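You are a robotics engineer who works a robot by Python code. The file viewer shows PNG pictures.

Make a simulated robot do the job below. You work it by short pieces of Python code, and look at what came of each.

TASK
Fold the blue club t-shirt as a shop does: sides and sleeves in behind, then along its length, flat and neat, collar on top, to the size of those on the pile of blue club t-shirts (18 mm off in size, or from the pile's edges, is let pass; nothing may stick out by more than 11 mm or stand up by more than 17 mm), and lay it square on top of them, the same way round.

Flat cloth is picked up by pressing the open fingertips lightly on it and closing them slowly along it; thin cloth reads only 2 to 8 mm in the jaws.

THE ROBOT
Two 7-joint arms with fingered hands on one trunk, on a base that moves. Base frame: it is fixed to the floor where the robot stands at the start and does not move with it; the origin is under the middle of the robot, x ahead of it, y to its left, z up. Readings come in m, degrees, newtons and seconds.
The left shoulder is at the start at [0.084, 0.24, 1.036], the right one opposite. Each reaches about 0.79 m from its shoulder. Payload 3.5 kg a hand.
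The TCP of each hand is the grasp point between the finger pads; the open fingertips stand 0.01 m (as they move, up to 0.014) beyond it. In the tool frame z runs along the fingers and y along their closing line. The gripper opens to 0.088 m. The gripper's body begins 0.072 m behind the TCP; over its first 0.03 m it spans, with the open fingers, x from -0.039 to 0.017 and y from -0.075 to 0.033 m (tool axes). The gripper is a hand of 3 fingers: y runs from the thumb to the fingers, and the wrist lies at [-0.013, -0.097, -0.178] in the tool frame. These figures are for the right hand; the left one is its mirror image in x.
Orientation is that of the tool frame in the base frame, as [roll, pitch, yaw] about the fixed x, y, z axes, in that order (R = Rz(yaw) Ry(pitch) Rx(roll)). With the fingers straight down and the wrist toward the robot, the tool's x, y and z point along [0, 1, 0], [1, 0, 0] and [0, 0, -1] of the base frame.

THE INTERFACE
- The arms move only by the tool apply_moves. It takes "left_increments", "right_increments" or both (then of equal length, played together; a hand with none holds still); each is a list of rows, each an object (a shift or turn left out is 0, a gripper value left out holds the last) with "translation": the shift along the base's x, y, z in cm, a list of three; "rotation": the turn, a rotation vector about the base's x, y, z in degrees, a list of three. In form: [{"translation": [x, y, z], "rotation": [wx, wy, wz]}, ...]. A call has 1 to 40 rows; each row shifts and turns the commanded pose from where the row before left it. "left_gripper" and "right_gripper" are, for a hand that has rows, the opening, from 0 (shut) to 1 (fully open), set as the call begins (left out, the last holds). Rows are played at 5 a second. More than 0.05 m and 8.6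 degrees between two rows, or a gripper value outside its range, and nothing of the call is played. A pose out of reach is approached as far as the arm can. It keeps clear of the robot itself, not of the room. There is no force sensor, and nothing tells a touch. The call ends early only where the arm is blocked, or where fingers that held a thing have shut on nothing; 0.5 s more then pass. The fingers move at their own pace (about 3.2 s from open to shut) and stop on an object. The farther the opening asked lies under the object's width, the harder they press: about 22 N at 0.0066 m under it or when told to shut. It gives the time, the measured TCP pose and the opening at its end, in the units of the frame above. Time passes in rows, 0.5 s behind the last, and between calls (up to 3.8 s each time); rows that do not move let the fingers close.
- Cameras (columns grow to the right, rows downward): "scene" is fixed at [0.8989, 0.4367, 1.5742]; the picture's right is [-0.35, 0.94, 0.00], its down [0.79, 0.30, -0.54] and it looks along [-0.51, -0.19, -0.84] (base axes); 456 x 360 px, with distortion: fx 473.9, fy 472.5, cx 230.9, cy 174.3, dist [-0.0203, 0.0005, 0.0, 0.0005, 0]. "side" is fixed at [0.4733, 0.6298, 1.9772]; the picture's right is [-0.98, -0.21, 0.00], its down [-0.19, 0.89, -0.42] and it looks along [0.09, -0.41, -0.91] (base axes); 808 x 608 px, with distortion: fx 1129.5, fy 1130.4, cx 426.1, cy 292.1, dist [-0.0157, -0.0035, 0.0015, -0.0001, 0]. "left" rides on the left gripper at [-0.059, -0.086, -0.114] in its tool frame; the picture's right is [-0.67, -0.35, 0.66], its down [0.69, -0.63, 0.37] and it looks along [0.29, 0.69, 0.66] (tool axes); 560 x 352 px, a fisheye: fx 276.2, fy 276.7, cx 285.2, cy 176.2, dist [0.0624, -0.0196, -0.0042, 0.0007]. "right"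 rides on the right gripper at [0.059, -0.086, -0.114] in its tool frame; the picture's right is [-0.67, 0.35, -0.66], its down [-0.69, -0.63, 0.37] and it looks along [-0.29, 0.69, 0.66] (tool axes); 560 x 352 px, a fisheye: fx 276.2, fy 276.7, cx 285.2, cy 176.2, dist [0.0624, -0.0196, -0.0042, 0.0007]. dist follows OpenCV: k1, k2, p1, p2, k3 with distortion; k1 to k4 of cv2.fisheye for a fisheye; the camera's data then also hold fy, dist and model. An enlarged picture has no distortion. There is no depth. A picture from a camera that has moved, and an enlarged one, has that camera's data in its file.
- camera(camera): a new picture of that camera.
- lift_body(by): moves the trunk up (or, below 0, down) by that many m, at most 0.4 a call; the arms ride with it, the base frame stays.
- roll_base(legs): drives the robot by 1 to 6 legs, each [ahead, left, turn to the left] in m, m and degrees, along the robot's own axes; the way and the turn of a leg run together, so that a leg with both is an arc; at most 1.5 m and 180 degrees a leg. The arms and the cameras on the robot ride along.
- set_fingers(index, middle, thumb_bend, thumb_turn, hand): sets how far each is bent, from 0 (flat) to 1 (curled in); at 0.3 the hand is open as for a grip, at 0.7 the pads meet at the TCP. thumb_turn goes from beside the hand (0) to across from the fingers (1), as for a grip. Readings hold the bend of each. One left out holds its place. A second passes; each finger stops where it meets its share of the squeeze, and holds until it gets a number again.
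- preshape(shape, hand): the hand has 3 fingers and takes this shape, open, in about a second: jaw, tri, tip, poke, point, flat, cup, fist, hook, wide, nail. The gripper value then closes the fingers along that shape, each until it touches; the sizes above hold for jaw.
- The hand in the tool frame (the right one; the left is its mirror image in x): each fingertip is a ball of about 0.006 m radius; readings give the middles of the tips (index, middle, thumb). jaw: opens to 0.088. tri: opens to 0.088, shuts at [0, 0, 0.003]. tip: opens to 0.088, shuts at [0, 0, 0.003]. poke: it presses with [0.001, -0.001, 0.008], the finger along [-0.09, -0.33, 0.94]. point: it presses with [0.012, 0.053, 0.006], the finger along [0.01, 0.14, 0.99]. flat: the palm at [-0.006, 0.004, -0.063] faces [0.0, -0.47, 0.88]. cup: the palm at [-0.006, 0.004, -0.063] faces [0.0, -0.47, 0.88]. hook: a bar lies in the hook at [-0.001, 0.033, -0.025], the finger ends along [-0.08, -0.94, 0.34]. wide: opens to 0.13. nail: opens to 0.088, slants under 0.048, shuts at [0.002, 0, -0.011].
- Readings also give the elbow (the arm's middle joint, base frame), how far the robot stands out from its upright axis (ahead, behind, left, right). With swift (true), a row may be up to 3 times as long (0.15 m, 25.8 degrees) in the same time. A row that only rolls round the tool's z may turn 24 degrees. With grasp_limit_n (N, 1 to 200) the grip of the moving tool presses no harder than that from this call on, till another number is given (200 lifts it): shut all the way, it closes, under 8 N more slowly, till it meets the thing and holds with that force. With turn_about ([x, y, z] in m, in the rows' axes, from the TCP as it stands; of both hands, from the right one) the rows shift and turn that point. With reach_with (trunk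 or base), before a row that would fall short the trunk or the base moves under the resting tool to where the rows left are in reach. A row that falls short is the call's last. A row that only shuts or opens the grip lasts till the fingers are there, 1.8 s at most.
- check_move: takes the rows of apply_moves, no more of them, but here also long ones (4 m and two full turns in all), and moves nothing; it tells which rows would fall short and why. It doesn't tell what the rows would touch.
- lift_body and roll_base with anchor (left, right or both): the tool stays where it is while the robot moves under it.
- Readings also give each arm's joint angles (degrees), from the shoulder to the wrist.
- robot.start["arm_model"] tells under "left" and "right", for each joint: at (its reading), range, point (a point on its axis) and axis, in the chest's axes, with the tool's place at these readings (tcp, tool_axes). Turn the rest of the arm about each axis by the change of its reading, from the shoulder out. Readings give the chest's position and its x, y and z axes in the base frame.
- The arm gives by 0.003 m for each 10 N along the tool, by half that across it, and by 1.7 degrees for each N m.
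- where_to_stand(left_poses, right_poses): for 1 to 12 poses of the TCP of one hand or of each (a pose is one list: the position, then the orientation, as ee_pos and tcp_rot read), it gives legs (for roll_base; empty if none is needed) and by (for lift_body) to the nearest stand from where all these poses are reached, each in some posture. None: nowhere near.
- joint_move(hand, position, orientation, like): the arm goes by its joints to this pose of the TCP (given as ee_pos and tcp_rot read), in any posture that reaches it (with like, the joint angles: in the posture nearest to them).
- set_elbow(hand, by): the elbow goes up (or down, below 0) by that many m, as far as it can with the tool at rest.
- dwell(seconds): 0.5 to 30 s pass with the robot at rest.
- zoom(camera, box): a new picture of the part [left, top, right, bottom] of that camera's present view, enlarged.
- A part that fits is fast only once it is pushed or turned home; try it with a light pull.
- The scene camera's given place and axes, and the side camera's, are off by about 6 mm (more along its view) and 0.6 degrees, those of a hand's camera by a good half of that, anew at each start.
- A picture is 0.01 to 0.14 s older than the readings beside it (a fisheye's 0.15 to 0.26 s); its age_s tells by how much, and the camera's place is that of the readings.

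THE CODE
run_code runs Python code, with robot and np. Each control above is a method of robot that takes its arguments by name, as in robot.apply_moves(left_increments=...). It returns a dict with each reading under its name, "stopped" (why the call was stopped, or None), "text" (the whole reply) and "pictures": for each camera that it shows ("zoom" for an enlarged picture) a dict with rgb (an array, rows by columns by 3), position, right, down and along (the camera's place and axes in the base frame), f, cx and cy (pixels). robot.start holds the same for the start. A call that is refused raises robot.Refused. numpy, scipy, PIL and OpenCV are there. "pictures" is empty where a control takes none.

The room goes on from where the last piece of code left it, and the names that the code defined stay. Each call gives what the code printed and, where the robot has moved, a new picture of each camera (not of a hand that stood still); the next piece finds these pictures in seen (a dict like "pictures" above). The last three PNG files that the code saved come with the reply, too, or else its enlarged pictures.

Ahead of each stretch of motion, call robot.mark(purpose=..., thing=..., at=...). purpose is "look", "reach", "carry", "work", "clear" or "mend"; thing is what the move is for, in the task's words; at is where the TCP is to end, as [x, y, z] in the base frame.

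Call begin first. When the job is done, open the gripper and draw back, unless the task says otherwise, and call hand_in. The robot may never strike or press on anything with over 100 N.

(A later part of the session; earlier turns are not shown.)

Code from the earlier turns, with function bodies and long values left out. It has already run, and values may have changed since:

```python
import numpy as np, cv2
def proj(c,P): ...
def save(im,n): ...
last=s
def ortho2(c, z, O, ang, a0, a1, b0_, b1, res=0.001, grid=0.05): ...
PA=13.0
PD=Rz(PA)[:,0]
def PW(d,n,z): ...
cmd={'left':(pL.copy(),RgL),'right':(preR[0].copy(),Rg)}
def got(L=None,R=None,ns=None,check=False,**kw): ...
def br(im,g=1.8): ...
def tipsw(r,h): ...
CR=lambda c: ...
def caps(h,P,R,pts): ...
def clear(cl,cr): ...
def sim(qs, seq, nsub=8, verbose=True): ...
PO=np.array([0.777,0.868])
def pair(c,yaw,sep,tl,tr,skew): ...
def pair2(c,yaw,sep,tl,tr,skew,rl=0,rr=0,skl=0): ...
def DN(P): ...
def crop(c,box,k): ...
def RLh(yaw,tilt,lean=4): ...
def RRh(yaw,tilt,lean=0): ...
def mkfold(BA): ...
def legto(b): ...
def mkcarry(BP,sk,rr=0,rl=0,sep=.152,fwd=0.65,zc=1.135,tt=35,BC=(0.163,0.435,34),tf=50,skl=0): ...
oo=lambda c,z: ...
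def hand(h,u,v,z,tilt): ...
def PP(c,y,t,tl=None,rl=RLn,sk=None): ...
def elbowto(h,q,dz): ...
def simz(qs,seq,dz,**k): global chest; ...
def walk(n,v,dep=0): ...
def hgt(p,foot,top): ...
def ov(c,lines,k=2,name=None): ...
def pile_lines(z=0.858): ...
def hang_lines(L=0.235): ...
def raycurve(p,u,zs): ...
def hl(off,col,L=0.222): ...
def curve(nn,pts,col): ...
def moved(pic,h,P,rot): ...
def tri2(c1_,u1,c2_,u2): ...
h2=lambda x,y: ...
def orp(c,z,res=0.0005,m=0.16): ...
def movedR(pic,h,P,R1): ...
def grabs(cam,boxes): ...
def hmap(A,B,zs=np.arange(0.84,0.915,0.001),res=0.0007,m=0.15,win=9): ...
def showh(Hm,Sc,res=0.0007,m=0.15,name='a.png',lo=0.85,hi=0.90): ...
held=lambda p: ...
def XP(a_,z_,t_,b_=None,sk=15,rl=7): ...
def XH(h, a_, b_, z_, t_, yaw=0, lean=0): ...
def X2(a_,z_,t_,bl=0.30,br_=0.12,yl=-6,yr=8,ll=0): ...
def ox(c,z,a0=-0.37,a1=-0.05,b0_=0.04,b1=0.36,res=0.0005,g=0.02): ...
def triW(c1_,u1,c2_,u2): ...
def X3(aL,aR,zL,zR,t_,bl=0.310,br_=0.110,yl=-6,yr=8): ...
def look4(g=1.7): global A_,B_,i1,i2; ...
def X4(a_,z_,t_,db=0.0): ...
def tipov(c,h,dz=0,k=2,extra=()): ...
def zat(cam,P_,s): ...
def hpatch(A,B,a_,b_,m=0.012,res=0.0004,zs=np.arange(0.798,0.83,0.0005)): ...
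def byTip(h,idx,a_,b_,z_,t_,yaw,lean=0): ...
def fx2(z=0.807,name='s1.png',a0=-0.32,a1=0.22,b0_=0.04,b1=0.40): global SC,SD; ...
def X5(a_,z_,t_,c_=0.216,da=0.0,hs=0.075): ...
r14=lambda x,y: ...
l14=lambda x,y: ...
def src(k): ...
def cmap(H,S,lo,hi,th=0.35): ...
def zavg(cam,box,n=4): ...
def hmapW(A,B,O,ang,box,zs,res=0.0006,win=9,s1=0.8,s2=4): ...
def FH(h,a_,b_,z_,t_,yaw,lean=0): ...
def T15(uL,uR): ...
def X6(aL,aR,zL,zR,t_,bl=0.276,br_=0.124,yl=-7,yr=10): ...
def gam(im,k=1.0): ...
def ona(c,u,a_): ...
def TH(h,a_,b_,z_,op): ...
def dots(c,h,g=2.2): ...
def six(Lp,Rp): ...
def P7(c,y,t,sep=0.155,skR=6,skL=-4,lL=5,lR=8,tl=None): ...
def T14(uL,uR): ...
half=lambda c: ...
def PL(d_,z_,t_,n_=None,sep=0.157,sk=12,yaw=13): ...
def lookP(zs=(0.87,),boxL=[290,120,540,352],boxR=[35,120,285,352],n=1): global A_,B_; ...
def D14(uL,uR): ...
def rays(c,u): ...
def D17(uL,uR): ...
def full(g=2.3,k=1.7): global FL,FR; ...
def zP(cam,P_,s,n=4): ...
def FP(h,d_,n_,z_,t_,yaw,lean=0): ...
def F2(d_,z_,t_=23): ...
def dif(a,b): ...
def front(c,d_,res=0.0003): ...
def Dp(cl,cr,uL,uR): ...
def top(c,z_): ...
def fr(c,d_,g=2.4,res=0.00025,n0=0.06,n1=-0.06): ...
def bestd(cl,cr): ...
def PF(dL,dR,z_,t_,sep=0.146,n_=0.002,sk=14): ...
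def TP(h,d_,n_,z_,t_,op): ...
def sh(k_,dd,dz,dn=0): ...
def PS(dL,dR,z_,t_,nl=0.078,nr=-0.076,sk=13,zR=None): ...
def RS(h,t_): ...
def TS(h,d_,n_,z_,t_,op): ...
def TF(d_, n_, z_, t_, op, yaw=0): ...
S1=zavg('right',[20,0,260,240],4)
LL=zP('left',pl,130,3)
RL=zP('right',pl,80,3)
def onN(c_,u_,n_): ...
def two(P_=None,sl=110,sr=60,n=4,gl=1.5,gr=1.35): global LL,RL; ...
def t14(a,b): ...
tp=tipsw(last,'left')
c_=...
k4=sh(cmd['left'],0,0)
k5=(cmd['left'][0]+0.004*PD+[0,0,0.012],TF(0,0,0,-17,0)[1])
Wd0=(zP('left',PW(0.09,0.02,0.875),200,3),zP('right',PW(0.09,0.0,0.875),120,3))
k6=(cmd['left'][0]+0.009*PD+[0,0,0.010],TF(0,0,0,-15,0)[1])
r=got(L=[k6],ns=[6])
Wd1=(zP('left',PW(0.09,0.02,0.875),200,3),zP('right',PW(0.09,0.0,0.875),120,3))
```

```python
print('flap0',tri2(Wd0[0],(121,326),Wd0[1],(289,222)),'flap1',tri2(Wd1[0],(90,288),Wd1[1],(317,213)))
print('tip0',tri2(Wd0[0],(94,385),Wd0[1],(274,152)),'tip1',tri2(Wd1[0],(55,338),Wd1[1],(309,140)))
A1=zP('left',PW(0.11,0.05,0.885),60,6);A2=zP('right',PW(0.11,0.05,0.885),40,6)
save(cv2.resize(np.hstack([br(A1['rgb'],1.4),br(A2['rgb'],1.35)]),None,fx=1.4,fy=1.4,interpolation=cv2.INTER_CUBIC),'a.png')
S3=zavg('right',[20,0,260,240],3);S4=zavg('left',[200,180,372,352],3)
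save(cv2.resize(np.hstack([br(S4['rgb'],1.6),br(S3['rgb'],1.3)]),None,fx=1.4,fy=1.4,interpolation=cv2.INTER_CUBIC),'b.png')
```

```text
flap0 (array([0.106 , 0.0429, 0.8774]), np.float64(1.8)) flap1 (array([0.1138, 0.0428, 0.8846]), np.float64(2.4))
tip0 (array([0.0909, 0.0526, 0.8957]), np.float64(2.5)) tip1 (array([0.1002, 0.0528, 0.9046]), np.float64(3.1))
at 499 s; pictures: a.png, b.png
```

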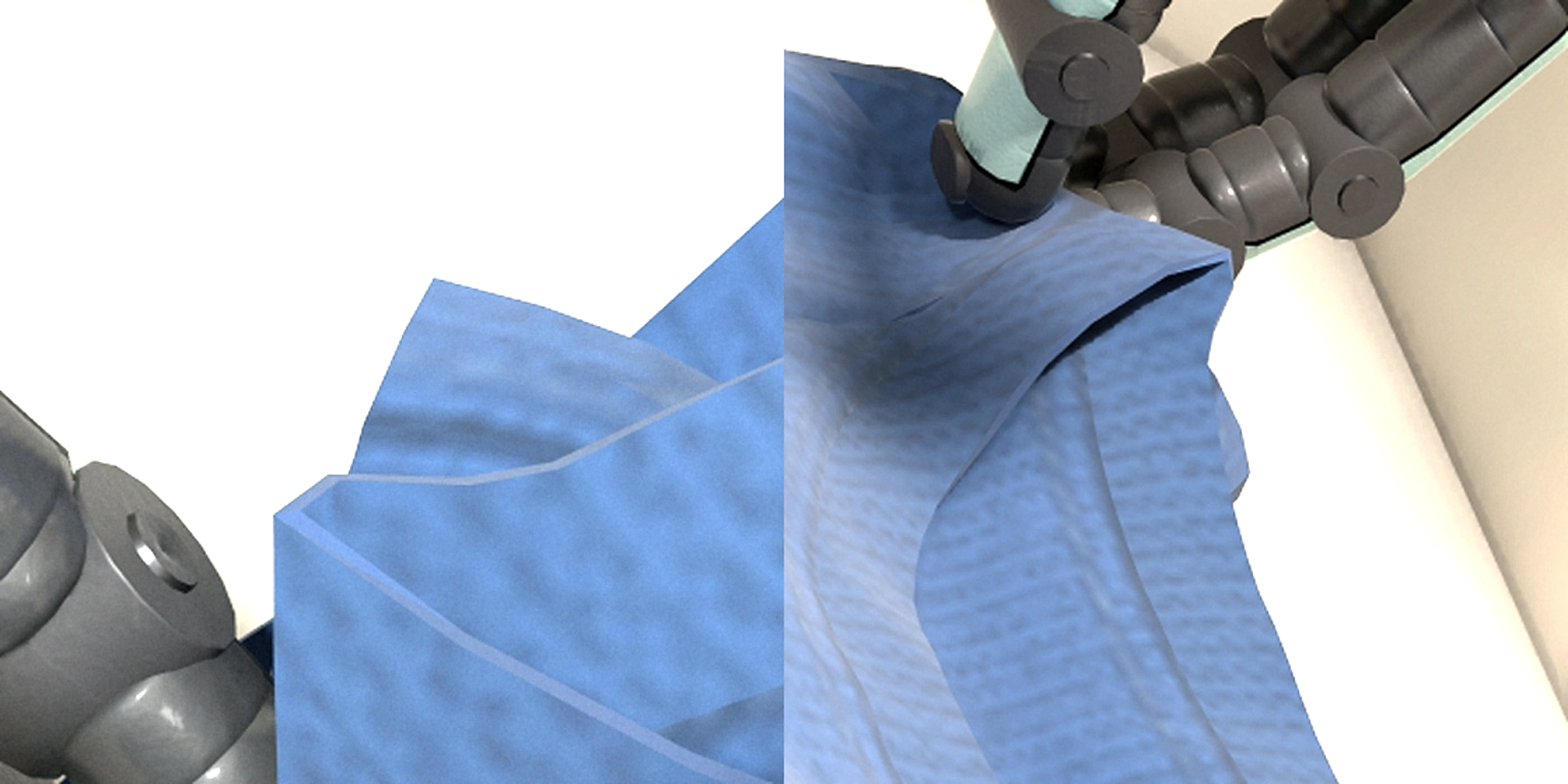

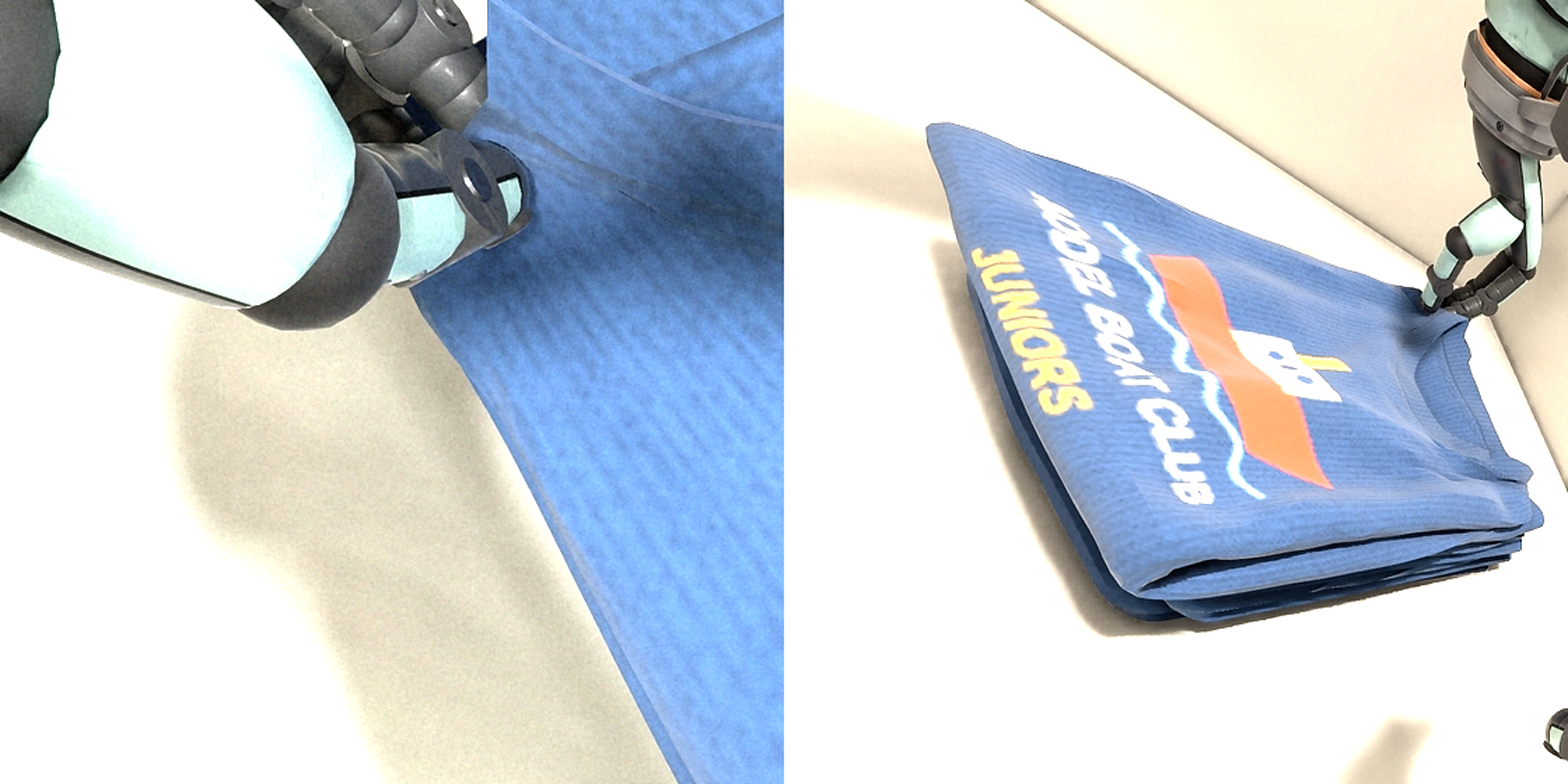

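```python
k7=(cmd['left'][0]+0.008*PD,cmd['left'][1])
r=got(L=[k7],ns=[5])
print(np.round(DN(tipsw(last,'left')),4));two(PW(0.103,0.066,0.884),110,60,4,1.4,1.35)
Wd2=(zP('left',PW(0.09,0.02,0.875),200,3),zP('right',PW(0.09,0.0,0.875),120,3))
save(np.vstack([np.hstack([br(w[0]['rgb'],1.5),br(w[1]['rgb'],1.35)]) for w in (Wd1,Wd2)]),'b.png')
```

```text
t 500.4 stopped None
left [0.8564, 0.9626, 0.8941] [-165.1, 0.8, 103.4] w 0.0038 bend [0.7, 0.7, 0.69, 1.0] q [100.3, 71.9, -93.0, 28.7, 135.7, -80.1, 17.9] el [0.537, 0.851, 1.086]
right [0.7475, 0.655, 0.9654] [166.4, -0.1, 127.3] w 0.0315 bend [0.56, 0.56, 0.55, 1.0] q [110.9, 4.7, -58.4, 65.5, 71.2, -76.7, 66.5] el [0.557, 0.293, 1.056]
base [0.1704, 0.4303, -4.3] chest [0.2311, 0.4329, 1.0386] trunk [-0.125, 0.329]
  left ab [0.1049 0.9259 0.8941] meas-cmd mm [ 3.6 -1.   0.7] rot [ 0.2 -0.1  0.1] tips z [0.889  0.8919 0.8949]
  right ab [0.0133 0.6127 0.9654] meas-cmd mm [ 0.  -0.2  0.1] rot [0. 0. 0.] tips z [0.9675 0.9672 0.9578]
[[0.1046 0.0681 0.889 ]
 [0.1029 0.0829 0.8919]
 [0.0934 0.074  0.8949]]
at 500 s; pictures: scene, left, side, a.png, b.png
```

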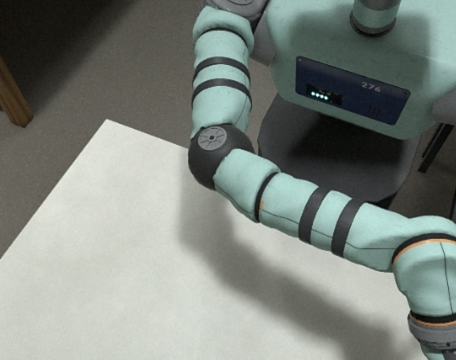

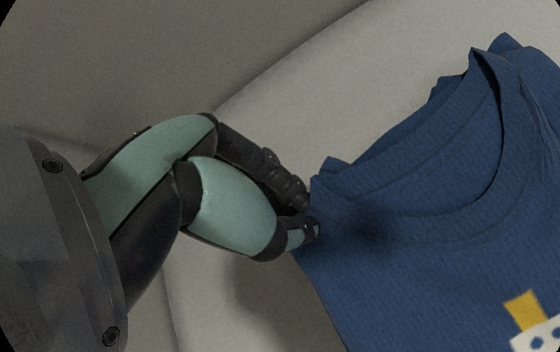

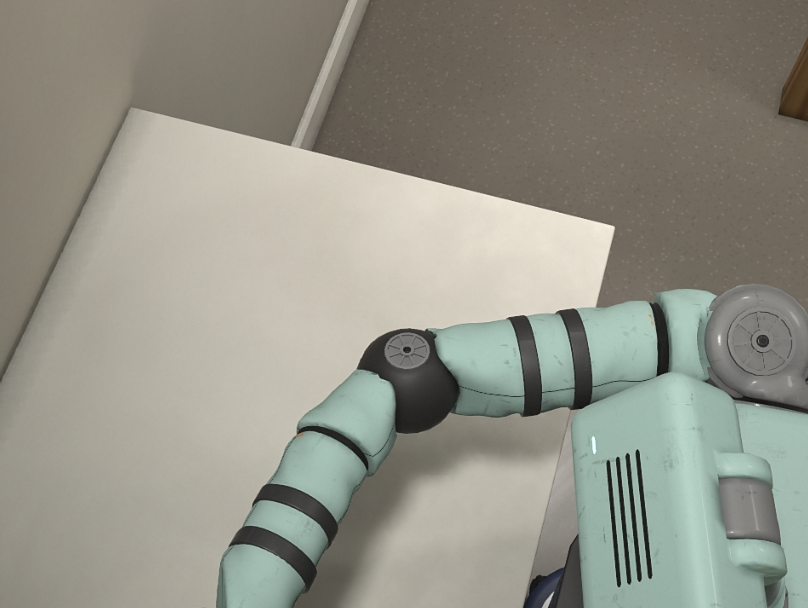

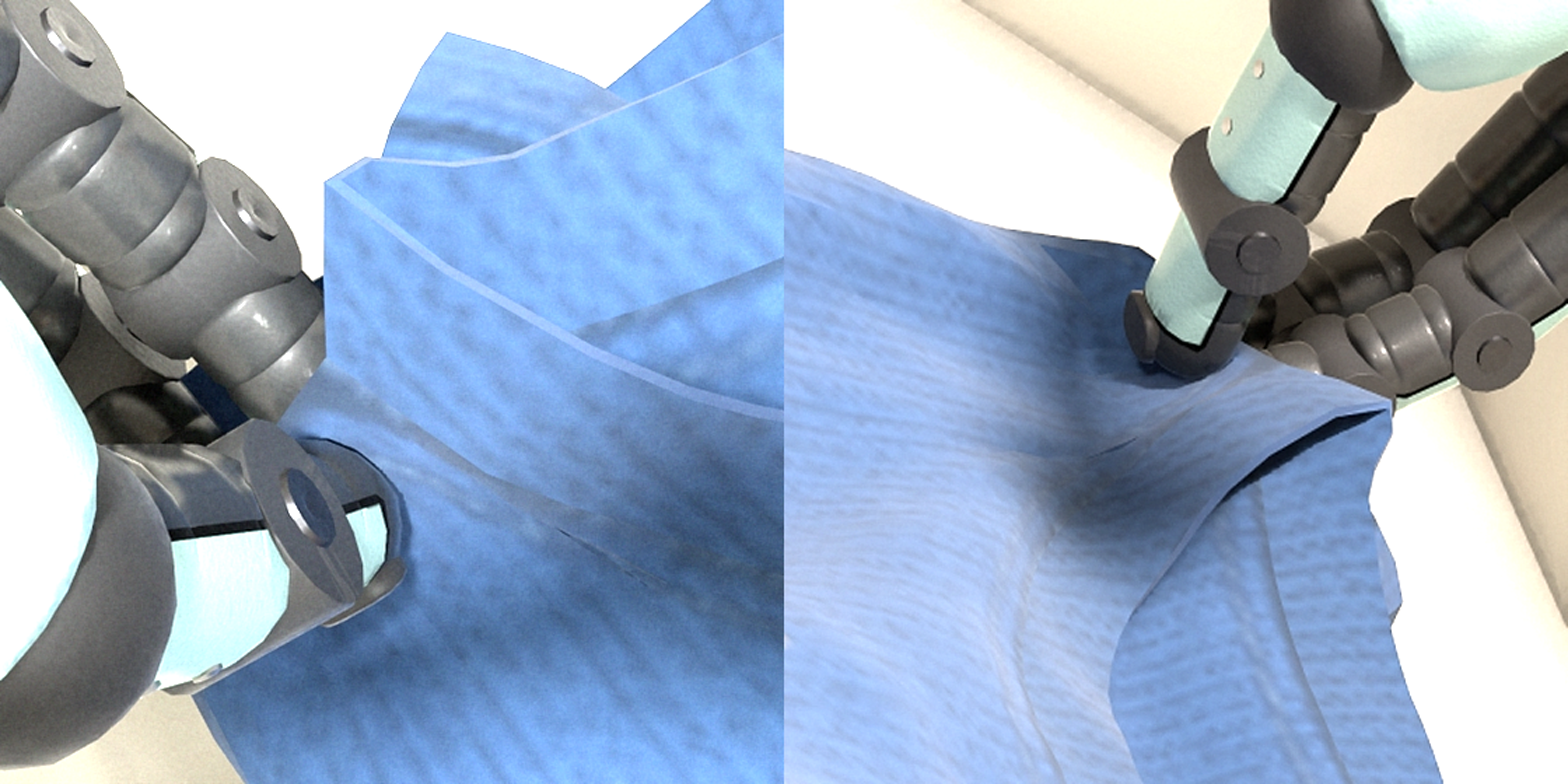

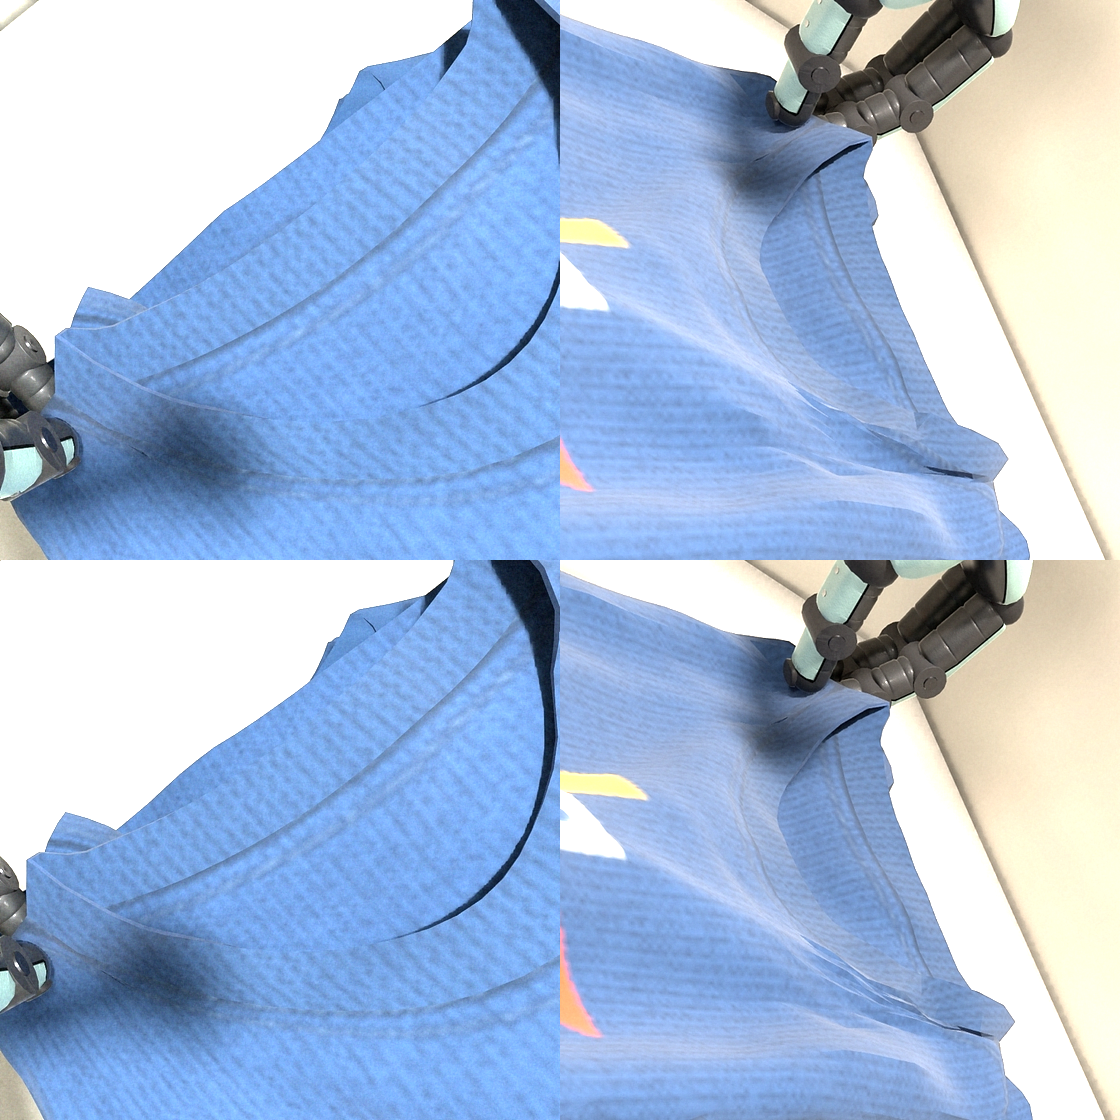

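```python
ims=[ortho2(w[0],0.858,PO,PA,0.06,0.16,-0.08,0.10,0.00035,0.01) for w in (Wd0,Wd1,Wd2)]
save(br(np.vstack(ims),1.5),'a.png')
S5=zavg('right',[20,0,260,240],3)
ims=[ortho2(w,0.868,PO,PA,-0.17,0.16,-0.15,0.15,0.0006,0.02) for w in (S1,S3,S5)]
save(br(np.hstack(ims),1.2),'b.png')
print('flap2',tri2(Wd2[0],(66,252),Wd2[1],(334,217)),'tip2',tri2(Wd2[0],(27,302),Wd2[1],(329,146)))
```

```text
flap2 (array([0.1224, 0.0423, 0.8854]), np.float64(1.8)) tip2 (array([0.11  , 0.0532, 0.9051]), np.float64(3.6))
at 500 s; pictures: a.png, b.png
```

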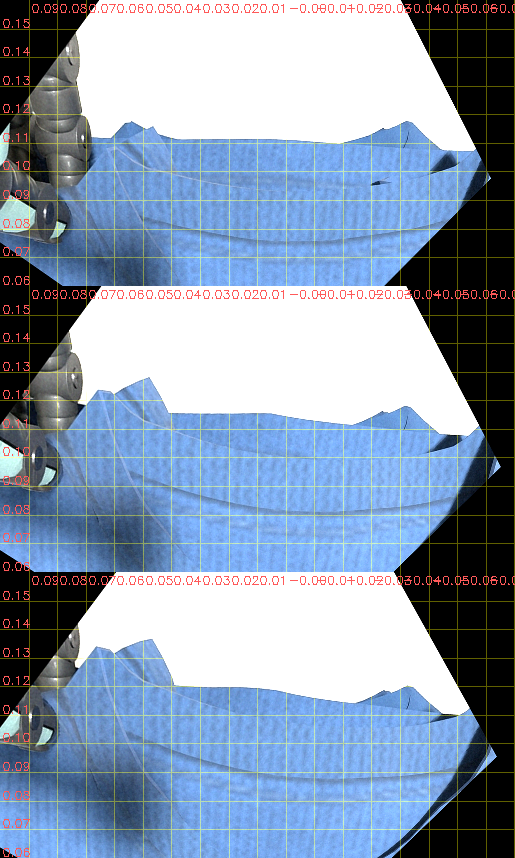

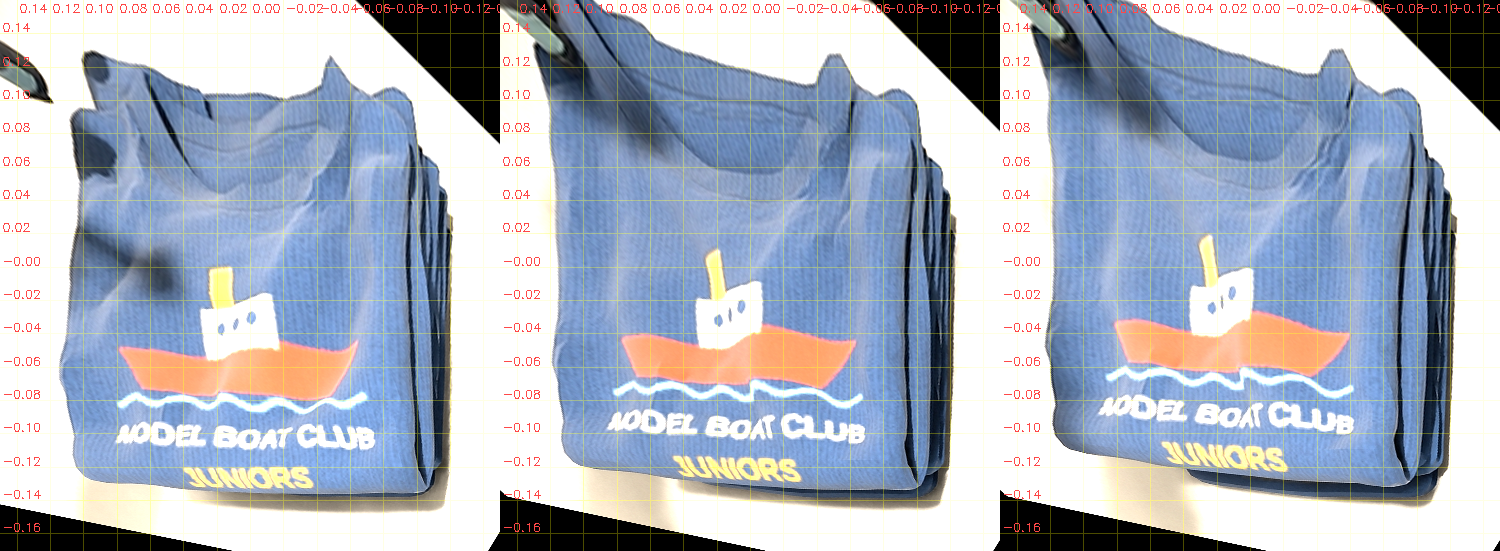

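```python
allp={}
for k_,v_ in list(globals().items()):
    if isinstance(v_,dict) and 'rgb' in v_ and 'position' in v_: allp[k_]=v_
    elif isinstance(v_,(tuple,list)) and len(v_) and all(isinstance(x,dict) and 'rgb' in x for x in v_):
        for i,x in enumerate(v_): allp[f'{k_}[{i}]']=x
    elif isinstance(v_,dict) and v_ and all(isinstance(x,dict) and 'rgb' in x for x in v_.values()):
        for i,x in v_.items(): allp[f'{k_}.{i}']=x
sel=[]
for k_,c_ in allp.items():
    try:
        u_=proj(c_,PW(0.1,0,0.85))[0];H_,W_=c_['rgb'].shape[:2]
        if 0<u_[0]<W_ and 0<u_[1]<H_ and (PW(0.1,0,0.85)-c_['position'])@c_['along']>0: sel.append(k_)
    except Exception as e: pass
print(len(sel),sel)
tiles=[]
for k_ in sel:
    t_=cv2.resize(br(allp[k_]['rgb'],1.5),(200,200)).copy();cv2.putText(t_,k_,(2,14),0,0.5,(255,0,0),1);tiles.append(t_)
while len(tiles)%8: tiles.append(np.zeros((200,200,3),np.uint8))
save(np.vstack([np.hstack(tiles[i:i+8]) for i in range(0,len(tiles),8)]),'a.png')
```

```text
Traceback (most recent call last):
  File "code259", line 8, in <module>
    for i,x in v_.items(): allp[f'{k_}.{i}']=x
               ~~~~~~~~^^
RuntimeError: dictionary changed size during iteration
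at 500 s; pictures: none, as the robot has not moved
```

```python
def collect():
    out={}
    for k_,v_ in list(globals().items()):
        if k_=='allp': continue
        if isinstance(v_,dict) and 'rgb' in v_ and 'position' in v_: out[k_]=v_
        elif isinstance(v_,(tuple,list)) and len(v_) and all(isinstance(x,dict) and 'rgb' in x for x in v_):
            for i,x in enumerate(v_): out[f'{k_}[{i}]']=x
        elif isinstance(v_,dict) and v_ and all(isinstance(x,dict) and 'rgb' in x for x in v_.values()):
            for i,x in v_.items(): out[f'{k_}.{i}']=x
    return out
allp=collect();sel=[]
for k_,c_ in allp.items():
    try:
        u_=proj(c_,PW(0.1,0,0.85))[0];H_,W_=c_['rgb'].shape[:2]
        if 0<u_[0]<W_ and 0<u_[1]<H_ and (PW(0.1,0,0.85)-c_['position'])@c_['along']>0: sel.append(k_)
    except Exception as e: pass
print(len(sel),sel)
tiles=[]
for k_ in sel:
    t_=cv2.resize(br(allp[k_]['rgb'],1.5),(200,200)).copy();cv2.putText(t_,k_,(2,14),0,0.5,(255,0,0),1);tiles.append(t_)
while len(tiles)%8: tiles.append(np.zeros((200,200,3),np.uint8))
save(np.vstack([np.hstack(tiles[i:i+8]) for i in range(0,len(tiles),8)]),'a.png')
```

```text
98 ['seen.right', 'seen.left', 'P0.left', 'V1', 'V1z', 'V2', 'V2z', 'V2y', 'Lp', 'Rp', 'c1', 'c2', 'c2y', 'V3', 'i2', 'Rq', 'Lz1', 'Rz1', 'Lm', 'Rm_', 'Lz2_', 'Rz2_', 'A_', 'B_', 'cl', 'cr', 'Lz3', 'Rz3', 'raw', 'v_.seen.right', 'v_.seen.left', 'v_.P0.left', 'v_.V1', 'v_.V1z', 'v_.V2', 'v_.V2z', 'v_.V2y', 'v_.Lp', 'v_.Rp', 'v_.c1', 'v_.c2', 'v_.c2y', 'v_.V3', 'v_.i2', 'v_.Rq', 'v_.Lz1', 'v_.Rz1', 'v_.Lm', 'v_.Rm_', 'v_.Lz2_', 'v_.Rz2_', 'v_.A_', 'v_.B_', 'v_.cl', 'v_.cr', 'v_.Lz3', 'v_.Rz3', 'v_.raw', 'v_.S1', 'v_.S2', 'v_.A0', 'v_.B0', 'v_.FL', 'v_.FR', 'v_.FL0', 'v_.FR0', 'v_.FL1', 'v_.FR1', 'v_.FL2', 'v_.FR2', 'v_.Wd0[0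]', 'v_.Wd0[1]', 'v_.Wd1[0]', 'v_.Wd1[1]', 'v_.S3', 'v_.Wd2[0]', 'v_.Wd2[1]', 'v_.S5', 'S1', 'S2', 'A0', 'B0', 'FL', 'FR', 'FL0', 'FR0', 'FL1', 'FR1', 'FL2', 'FR2', 'Wd0[0]', 'Wd0[1]', 'Wd1[0]', 'Wd1[1]', 'S3', 'Wd2[0]', 'Wd2[1]', 'S5']
at 500 s; pictures: none, as the robot has not moved
```

```python
tiles=[]
for k_ in ['V1z','V2z','V2y','Lp','Rp','c2y','i2','Rq','Lz1','Rz1','Lm','Rm_','Lz2_','Rz2_','Lz3','Rz3']:
    t_=cv2.resize(br(allp[k_]['rgb'],1.5),(380,300)).copy();cv2.putText(t_,k_,(2,14),0,0.5,(255,0,0),1);tiles.append(t_)
save(np.vstack([np.hstack(tiles[i:i+4]) for i in range(0,len(tiles),4)]),'a.png')
```

```text
at 500 s; pictures: a.png
```

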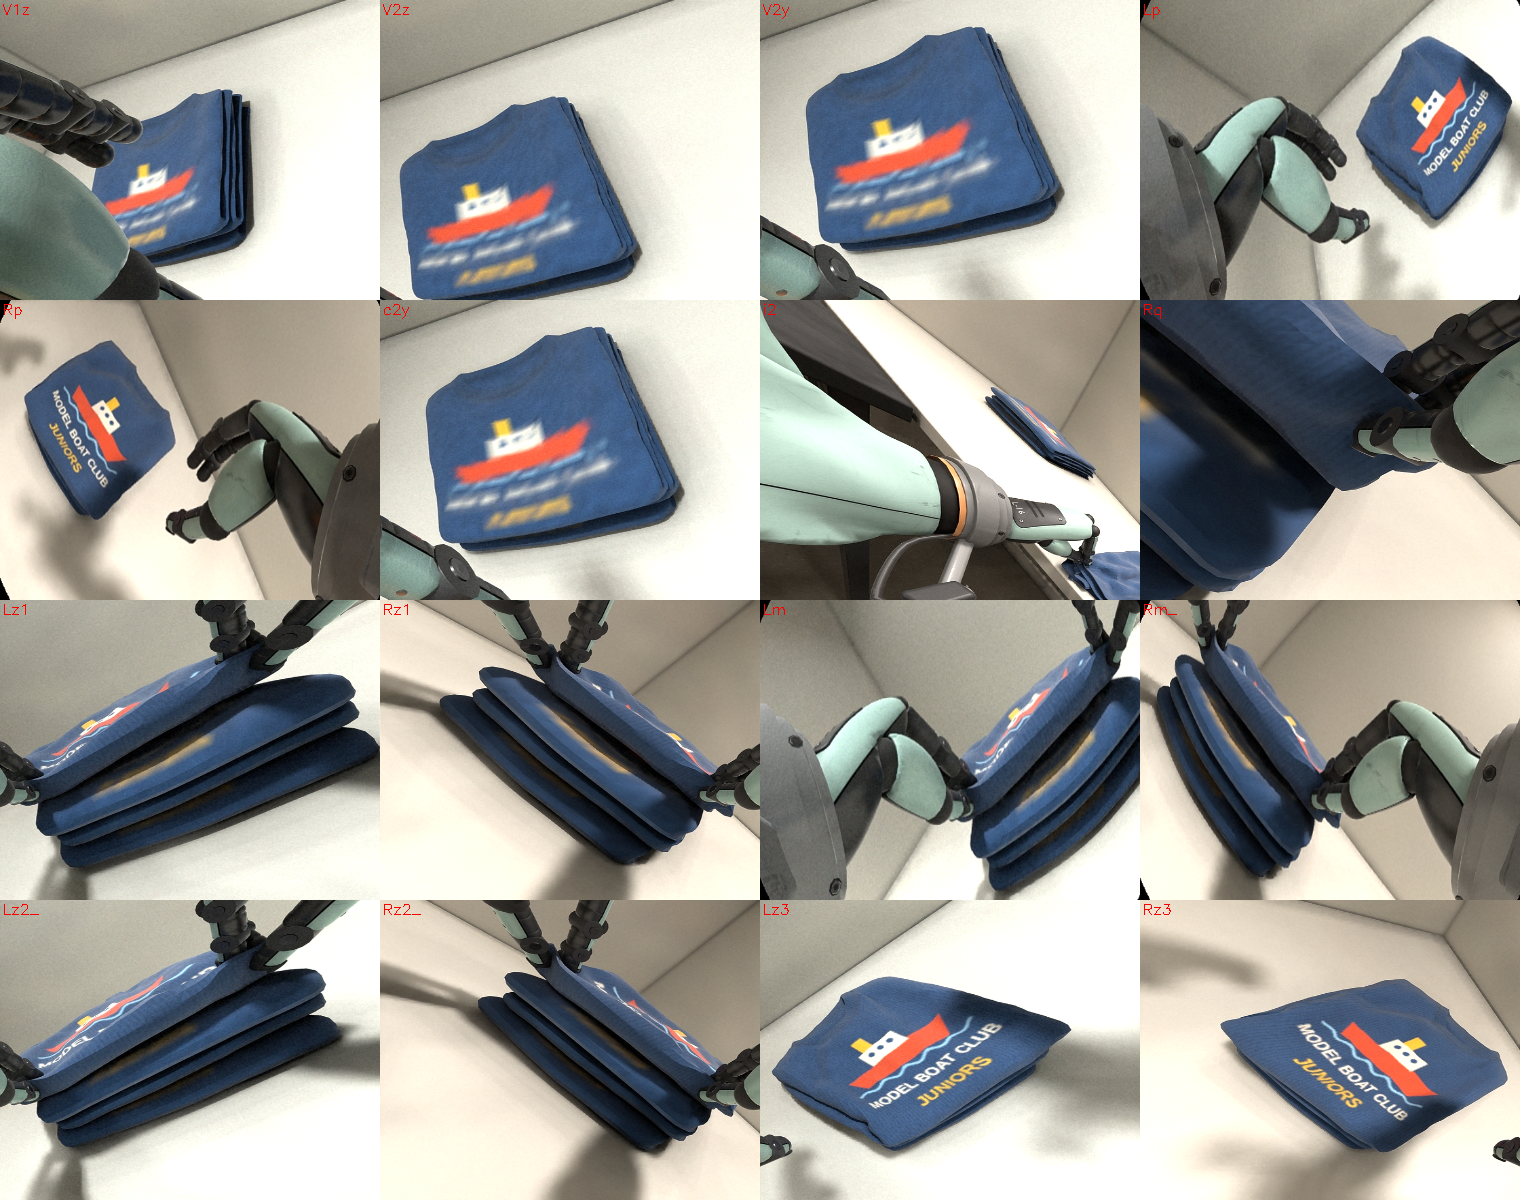

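```python
save(np.hstack([cv2.resize(br(allp['V1z']['rgb'],2.2),(900,900),interpolation=cv2.INTER_CUBIC),cv2.resize(br(allp['c2y']['rgb'],2.2),(900,900),interpolation=cv2.INTER_CUBIC)]),'a.png')
ims=[br(ortho2(allp['c2y'],0.853,PO,PA,-0.17,0.16,-0.15,0.15,0.0005,0.02),2),br(ortho2(allp['V2y'],0.853,PO,PA,-0.17,0.16,-0.15,0.15,0.0005,0.02),2),br(ortho2(S5,0.875,PO,PA,-0.17,0.16,-0.15,0.15,0.0005,0.02),1.2)]
save(np.hstack(ims),'b.png')
```

```text
at 500 s; pictures: a.png, b.png
```

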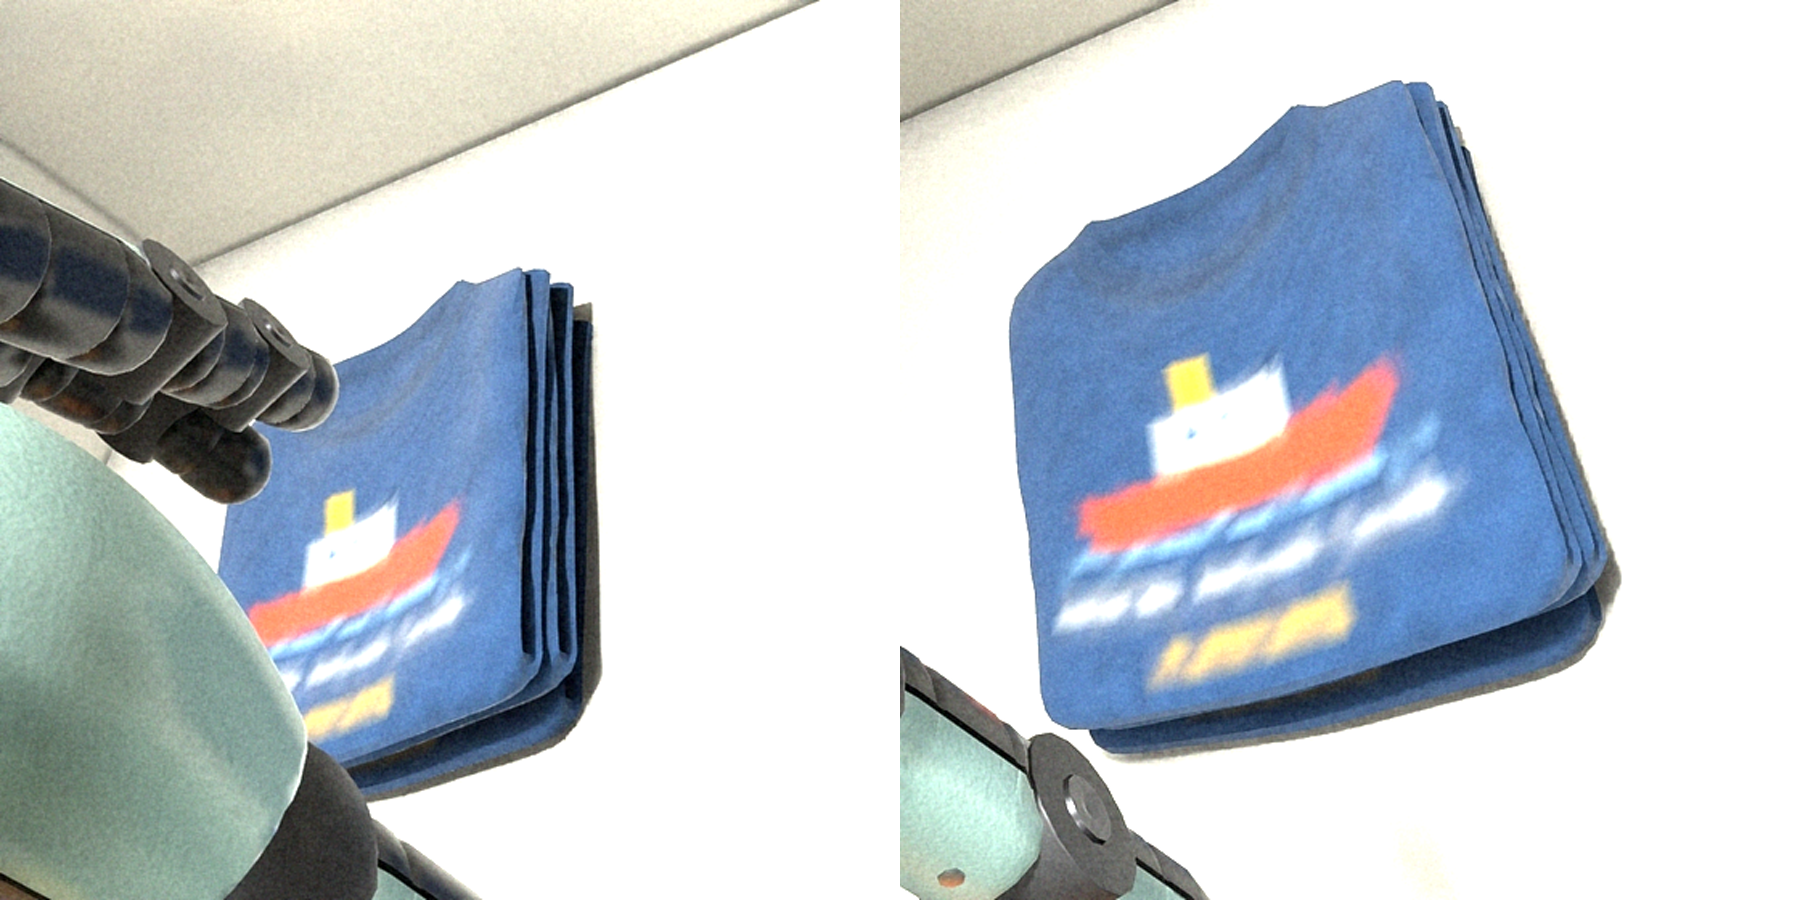

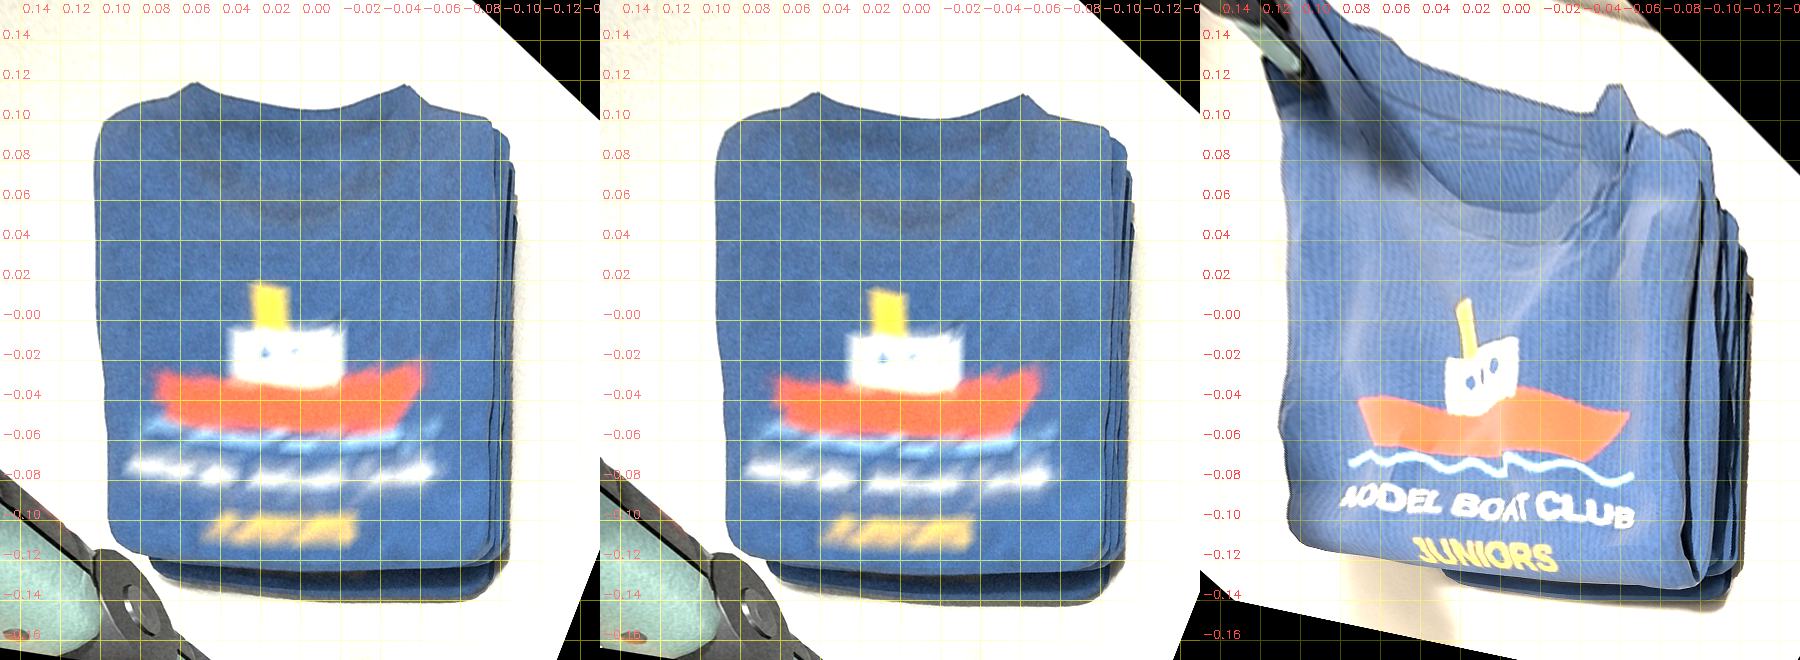

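```python
k8=(cmd['left'][0]-0.002*PD+[0,0,-0.013],TF(0,0,0,-18,0)[1]);k9=(cmd['left'][0]-0.016*PD+[0,0,-0.015],TF(0,0,0,-22,0)[1])
robot.mark(purpose='mend',thing='left side of the blue club t-shirt',at=[float(x) for x in k9[0]])
r=got(L=[k8,k9],ns=[4,6])
print(np.round(DN(tipsw(last,'left')),4));two(PW(0.088,0.066,0.874),110,60,4,1.4,1.35)
S6=zavg('right',[20,0,260,240],3)
save(br(np.hstack([ortho2(w,0.868,PO,PA,-0.17,0.16,-0.15,0.15,0.0006,0.02) for w in (S1,S5,S6)]),1.2),'b.png')
```

```text
t 503.3 stopped None
left [0.8411, 0.9585, 0.8787] [-158.9, 0.7, 103.3] w 0.0038 bend [0.7, 0.7, 0.69, 1.0] q [97.8, 68.2, -88.7, 22.2, 136.6, -88.8, 18.4] el [0.548, 0.839, 1.073]
right [0.7476, 0.655, 0.9653] [166.4, -0.1, 127.3] w 0.0315 bend [0.56, 0.56, 0.55, 1.0] q [110.9, 4.7, -58.4, 65.5, 71.2, -76.7, 66.5] el [0.558, 0.293, 1.056]
base [0.1704, 0.4303, -4.3] chest [0.2313, 0.4329, 1.0385] trunk [-0.125, 0.329]
  left ab [0.0898 0.921  0.8787] meas-cmd mm [ 3.9 -1.5  0.3] rot [ 0.4 -0.8 -0.1] tips z [0.873  0.8761 0.8801]
  right ab [0.0134 0.6127 0.9653] meas-cmd mm [ 0.1 -0.2  0. ] rot [0. 0. 0.] tips z [0.9674 0.9671 0.9577]
[[0.0881 0.0675 0.873 ]
 [0.0868 0.0824 0.8761]
 [0.0777 0.0735 0.8801]]
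at 503 s; pictures: scene, left, side, a.png, b.png
```

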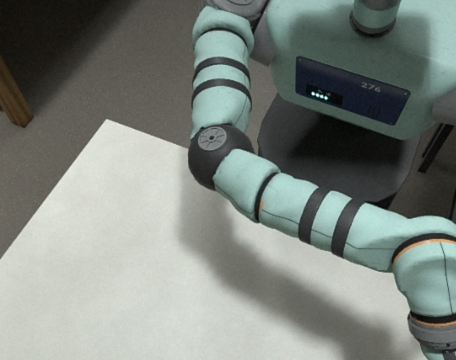

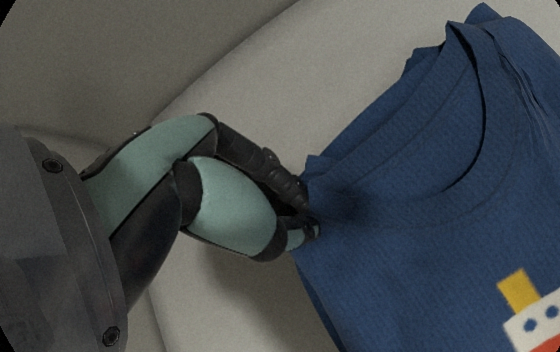

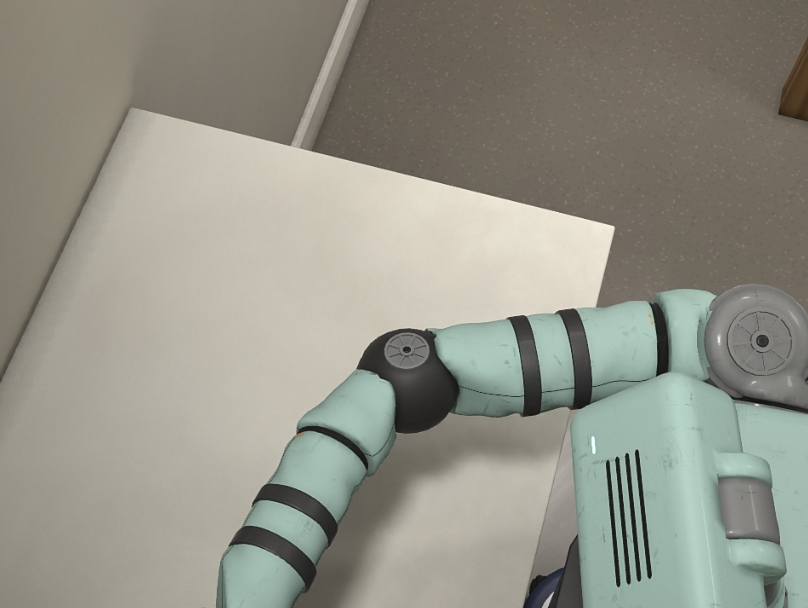

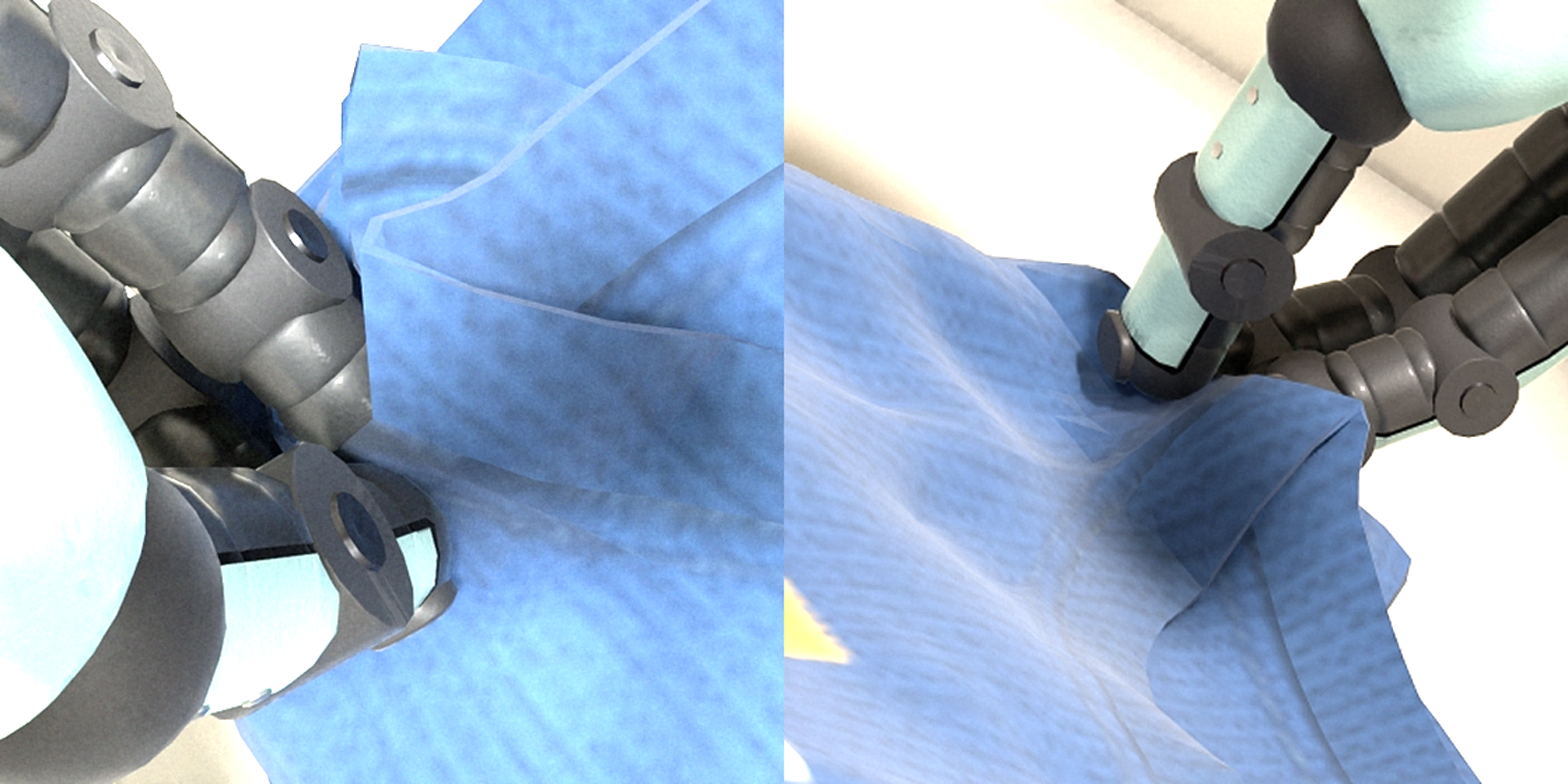

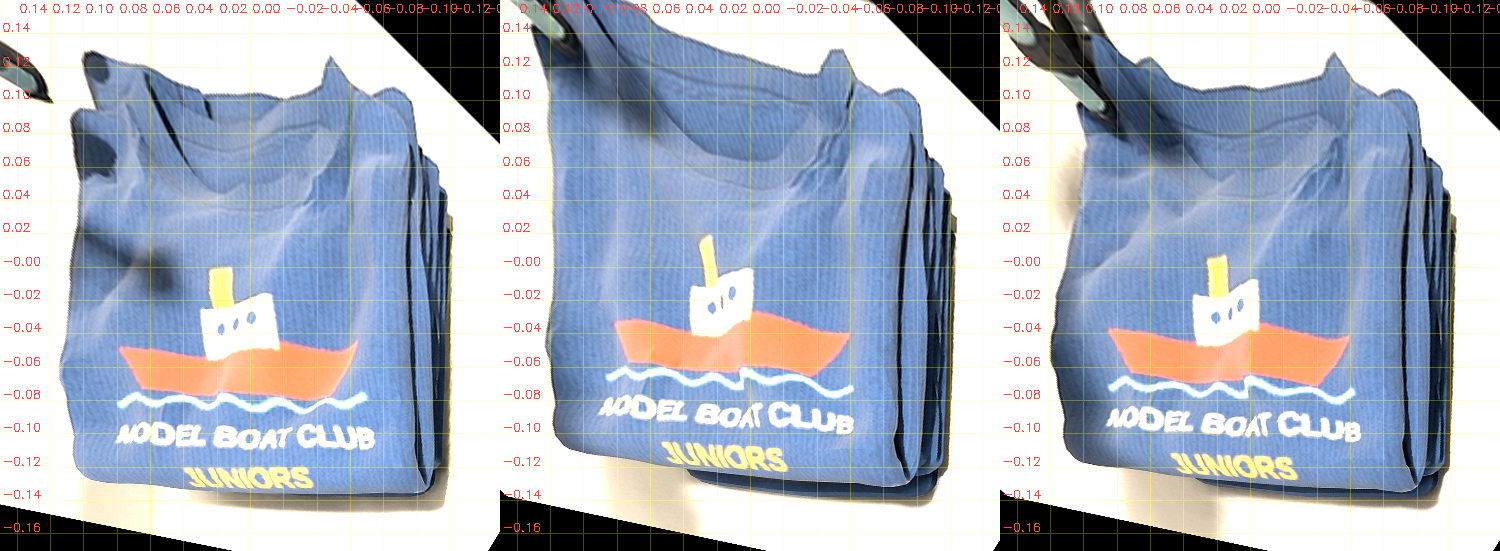

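```python
Wd3=(zP('left',PW(0.09,0.02,0.875),200,3),zP('right',PW(0.09,0.0,0.875),120,3))
ims=[ortho2(w[0],0.858,PO,PA,0.06,0.16,-0.08,0.10,0.00025,0.01) for w in (Wd0,Wd3)]
save(br(np.vstack(ims),1.5),'a.png')
print('flap',t14((361,45),(1411,560)),'tip',t14((365,245),(1363,405)))
S4=zavg('left',[200,180,372,352],3)
save(cv2.resize(np.hstack([br(S4['rgb'],1.6),br(S6['rgb'],1.3)]),None,fx=1.4,fy=1.4,interpolation=cv2.INTER_CUBIC),'b.png')
```

```text
flap (array([0.1108, 0.0485, 0.8763]), np.float64(2.0)) tip (array([0.0911, 0.0538, 0.8942]), np.float64(2.5))
at 503 s; pictures: a.png, b.png
```

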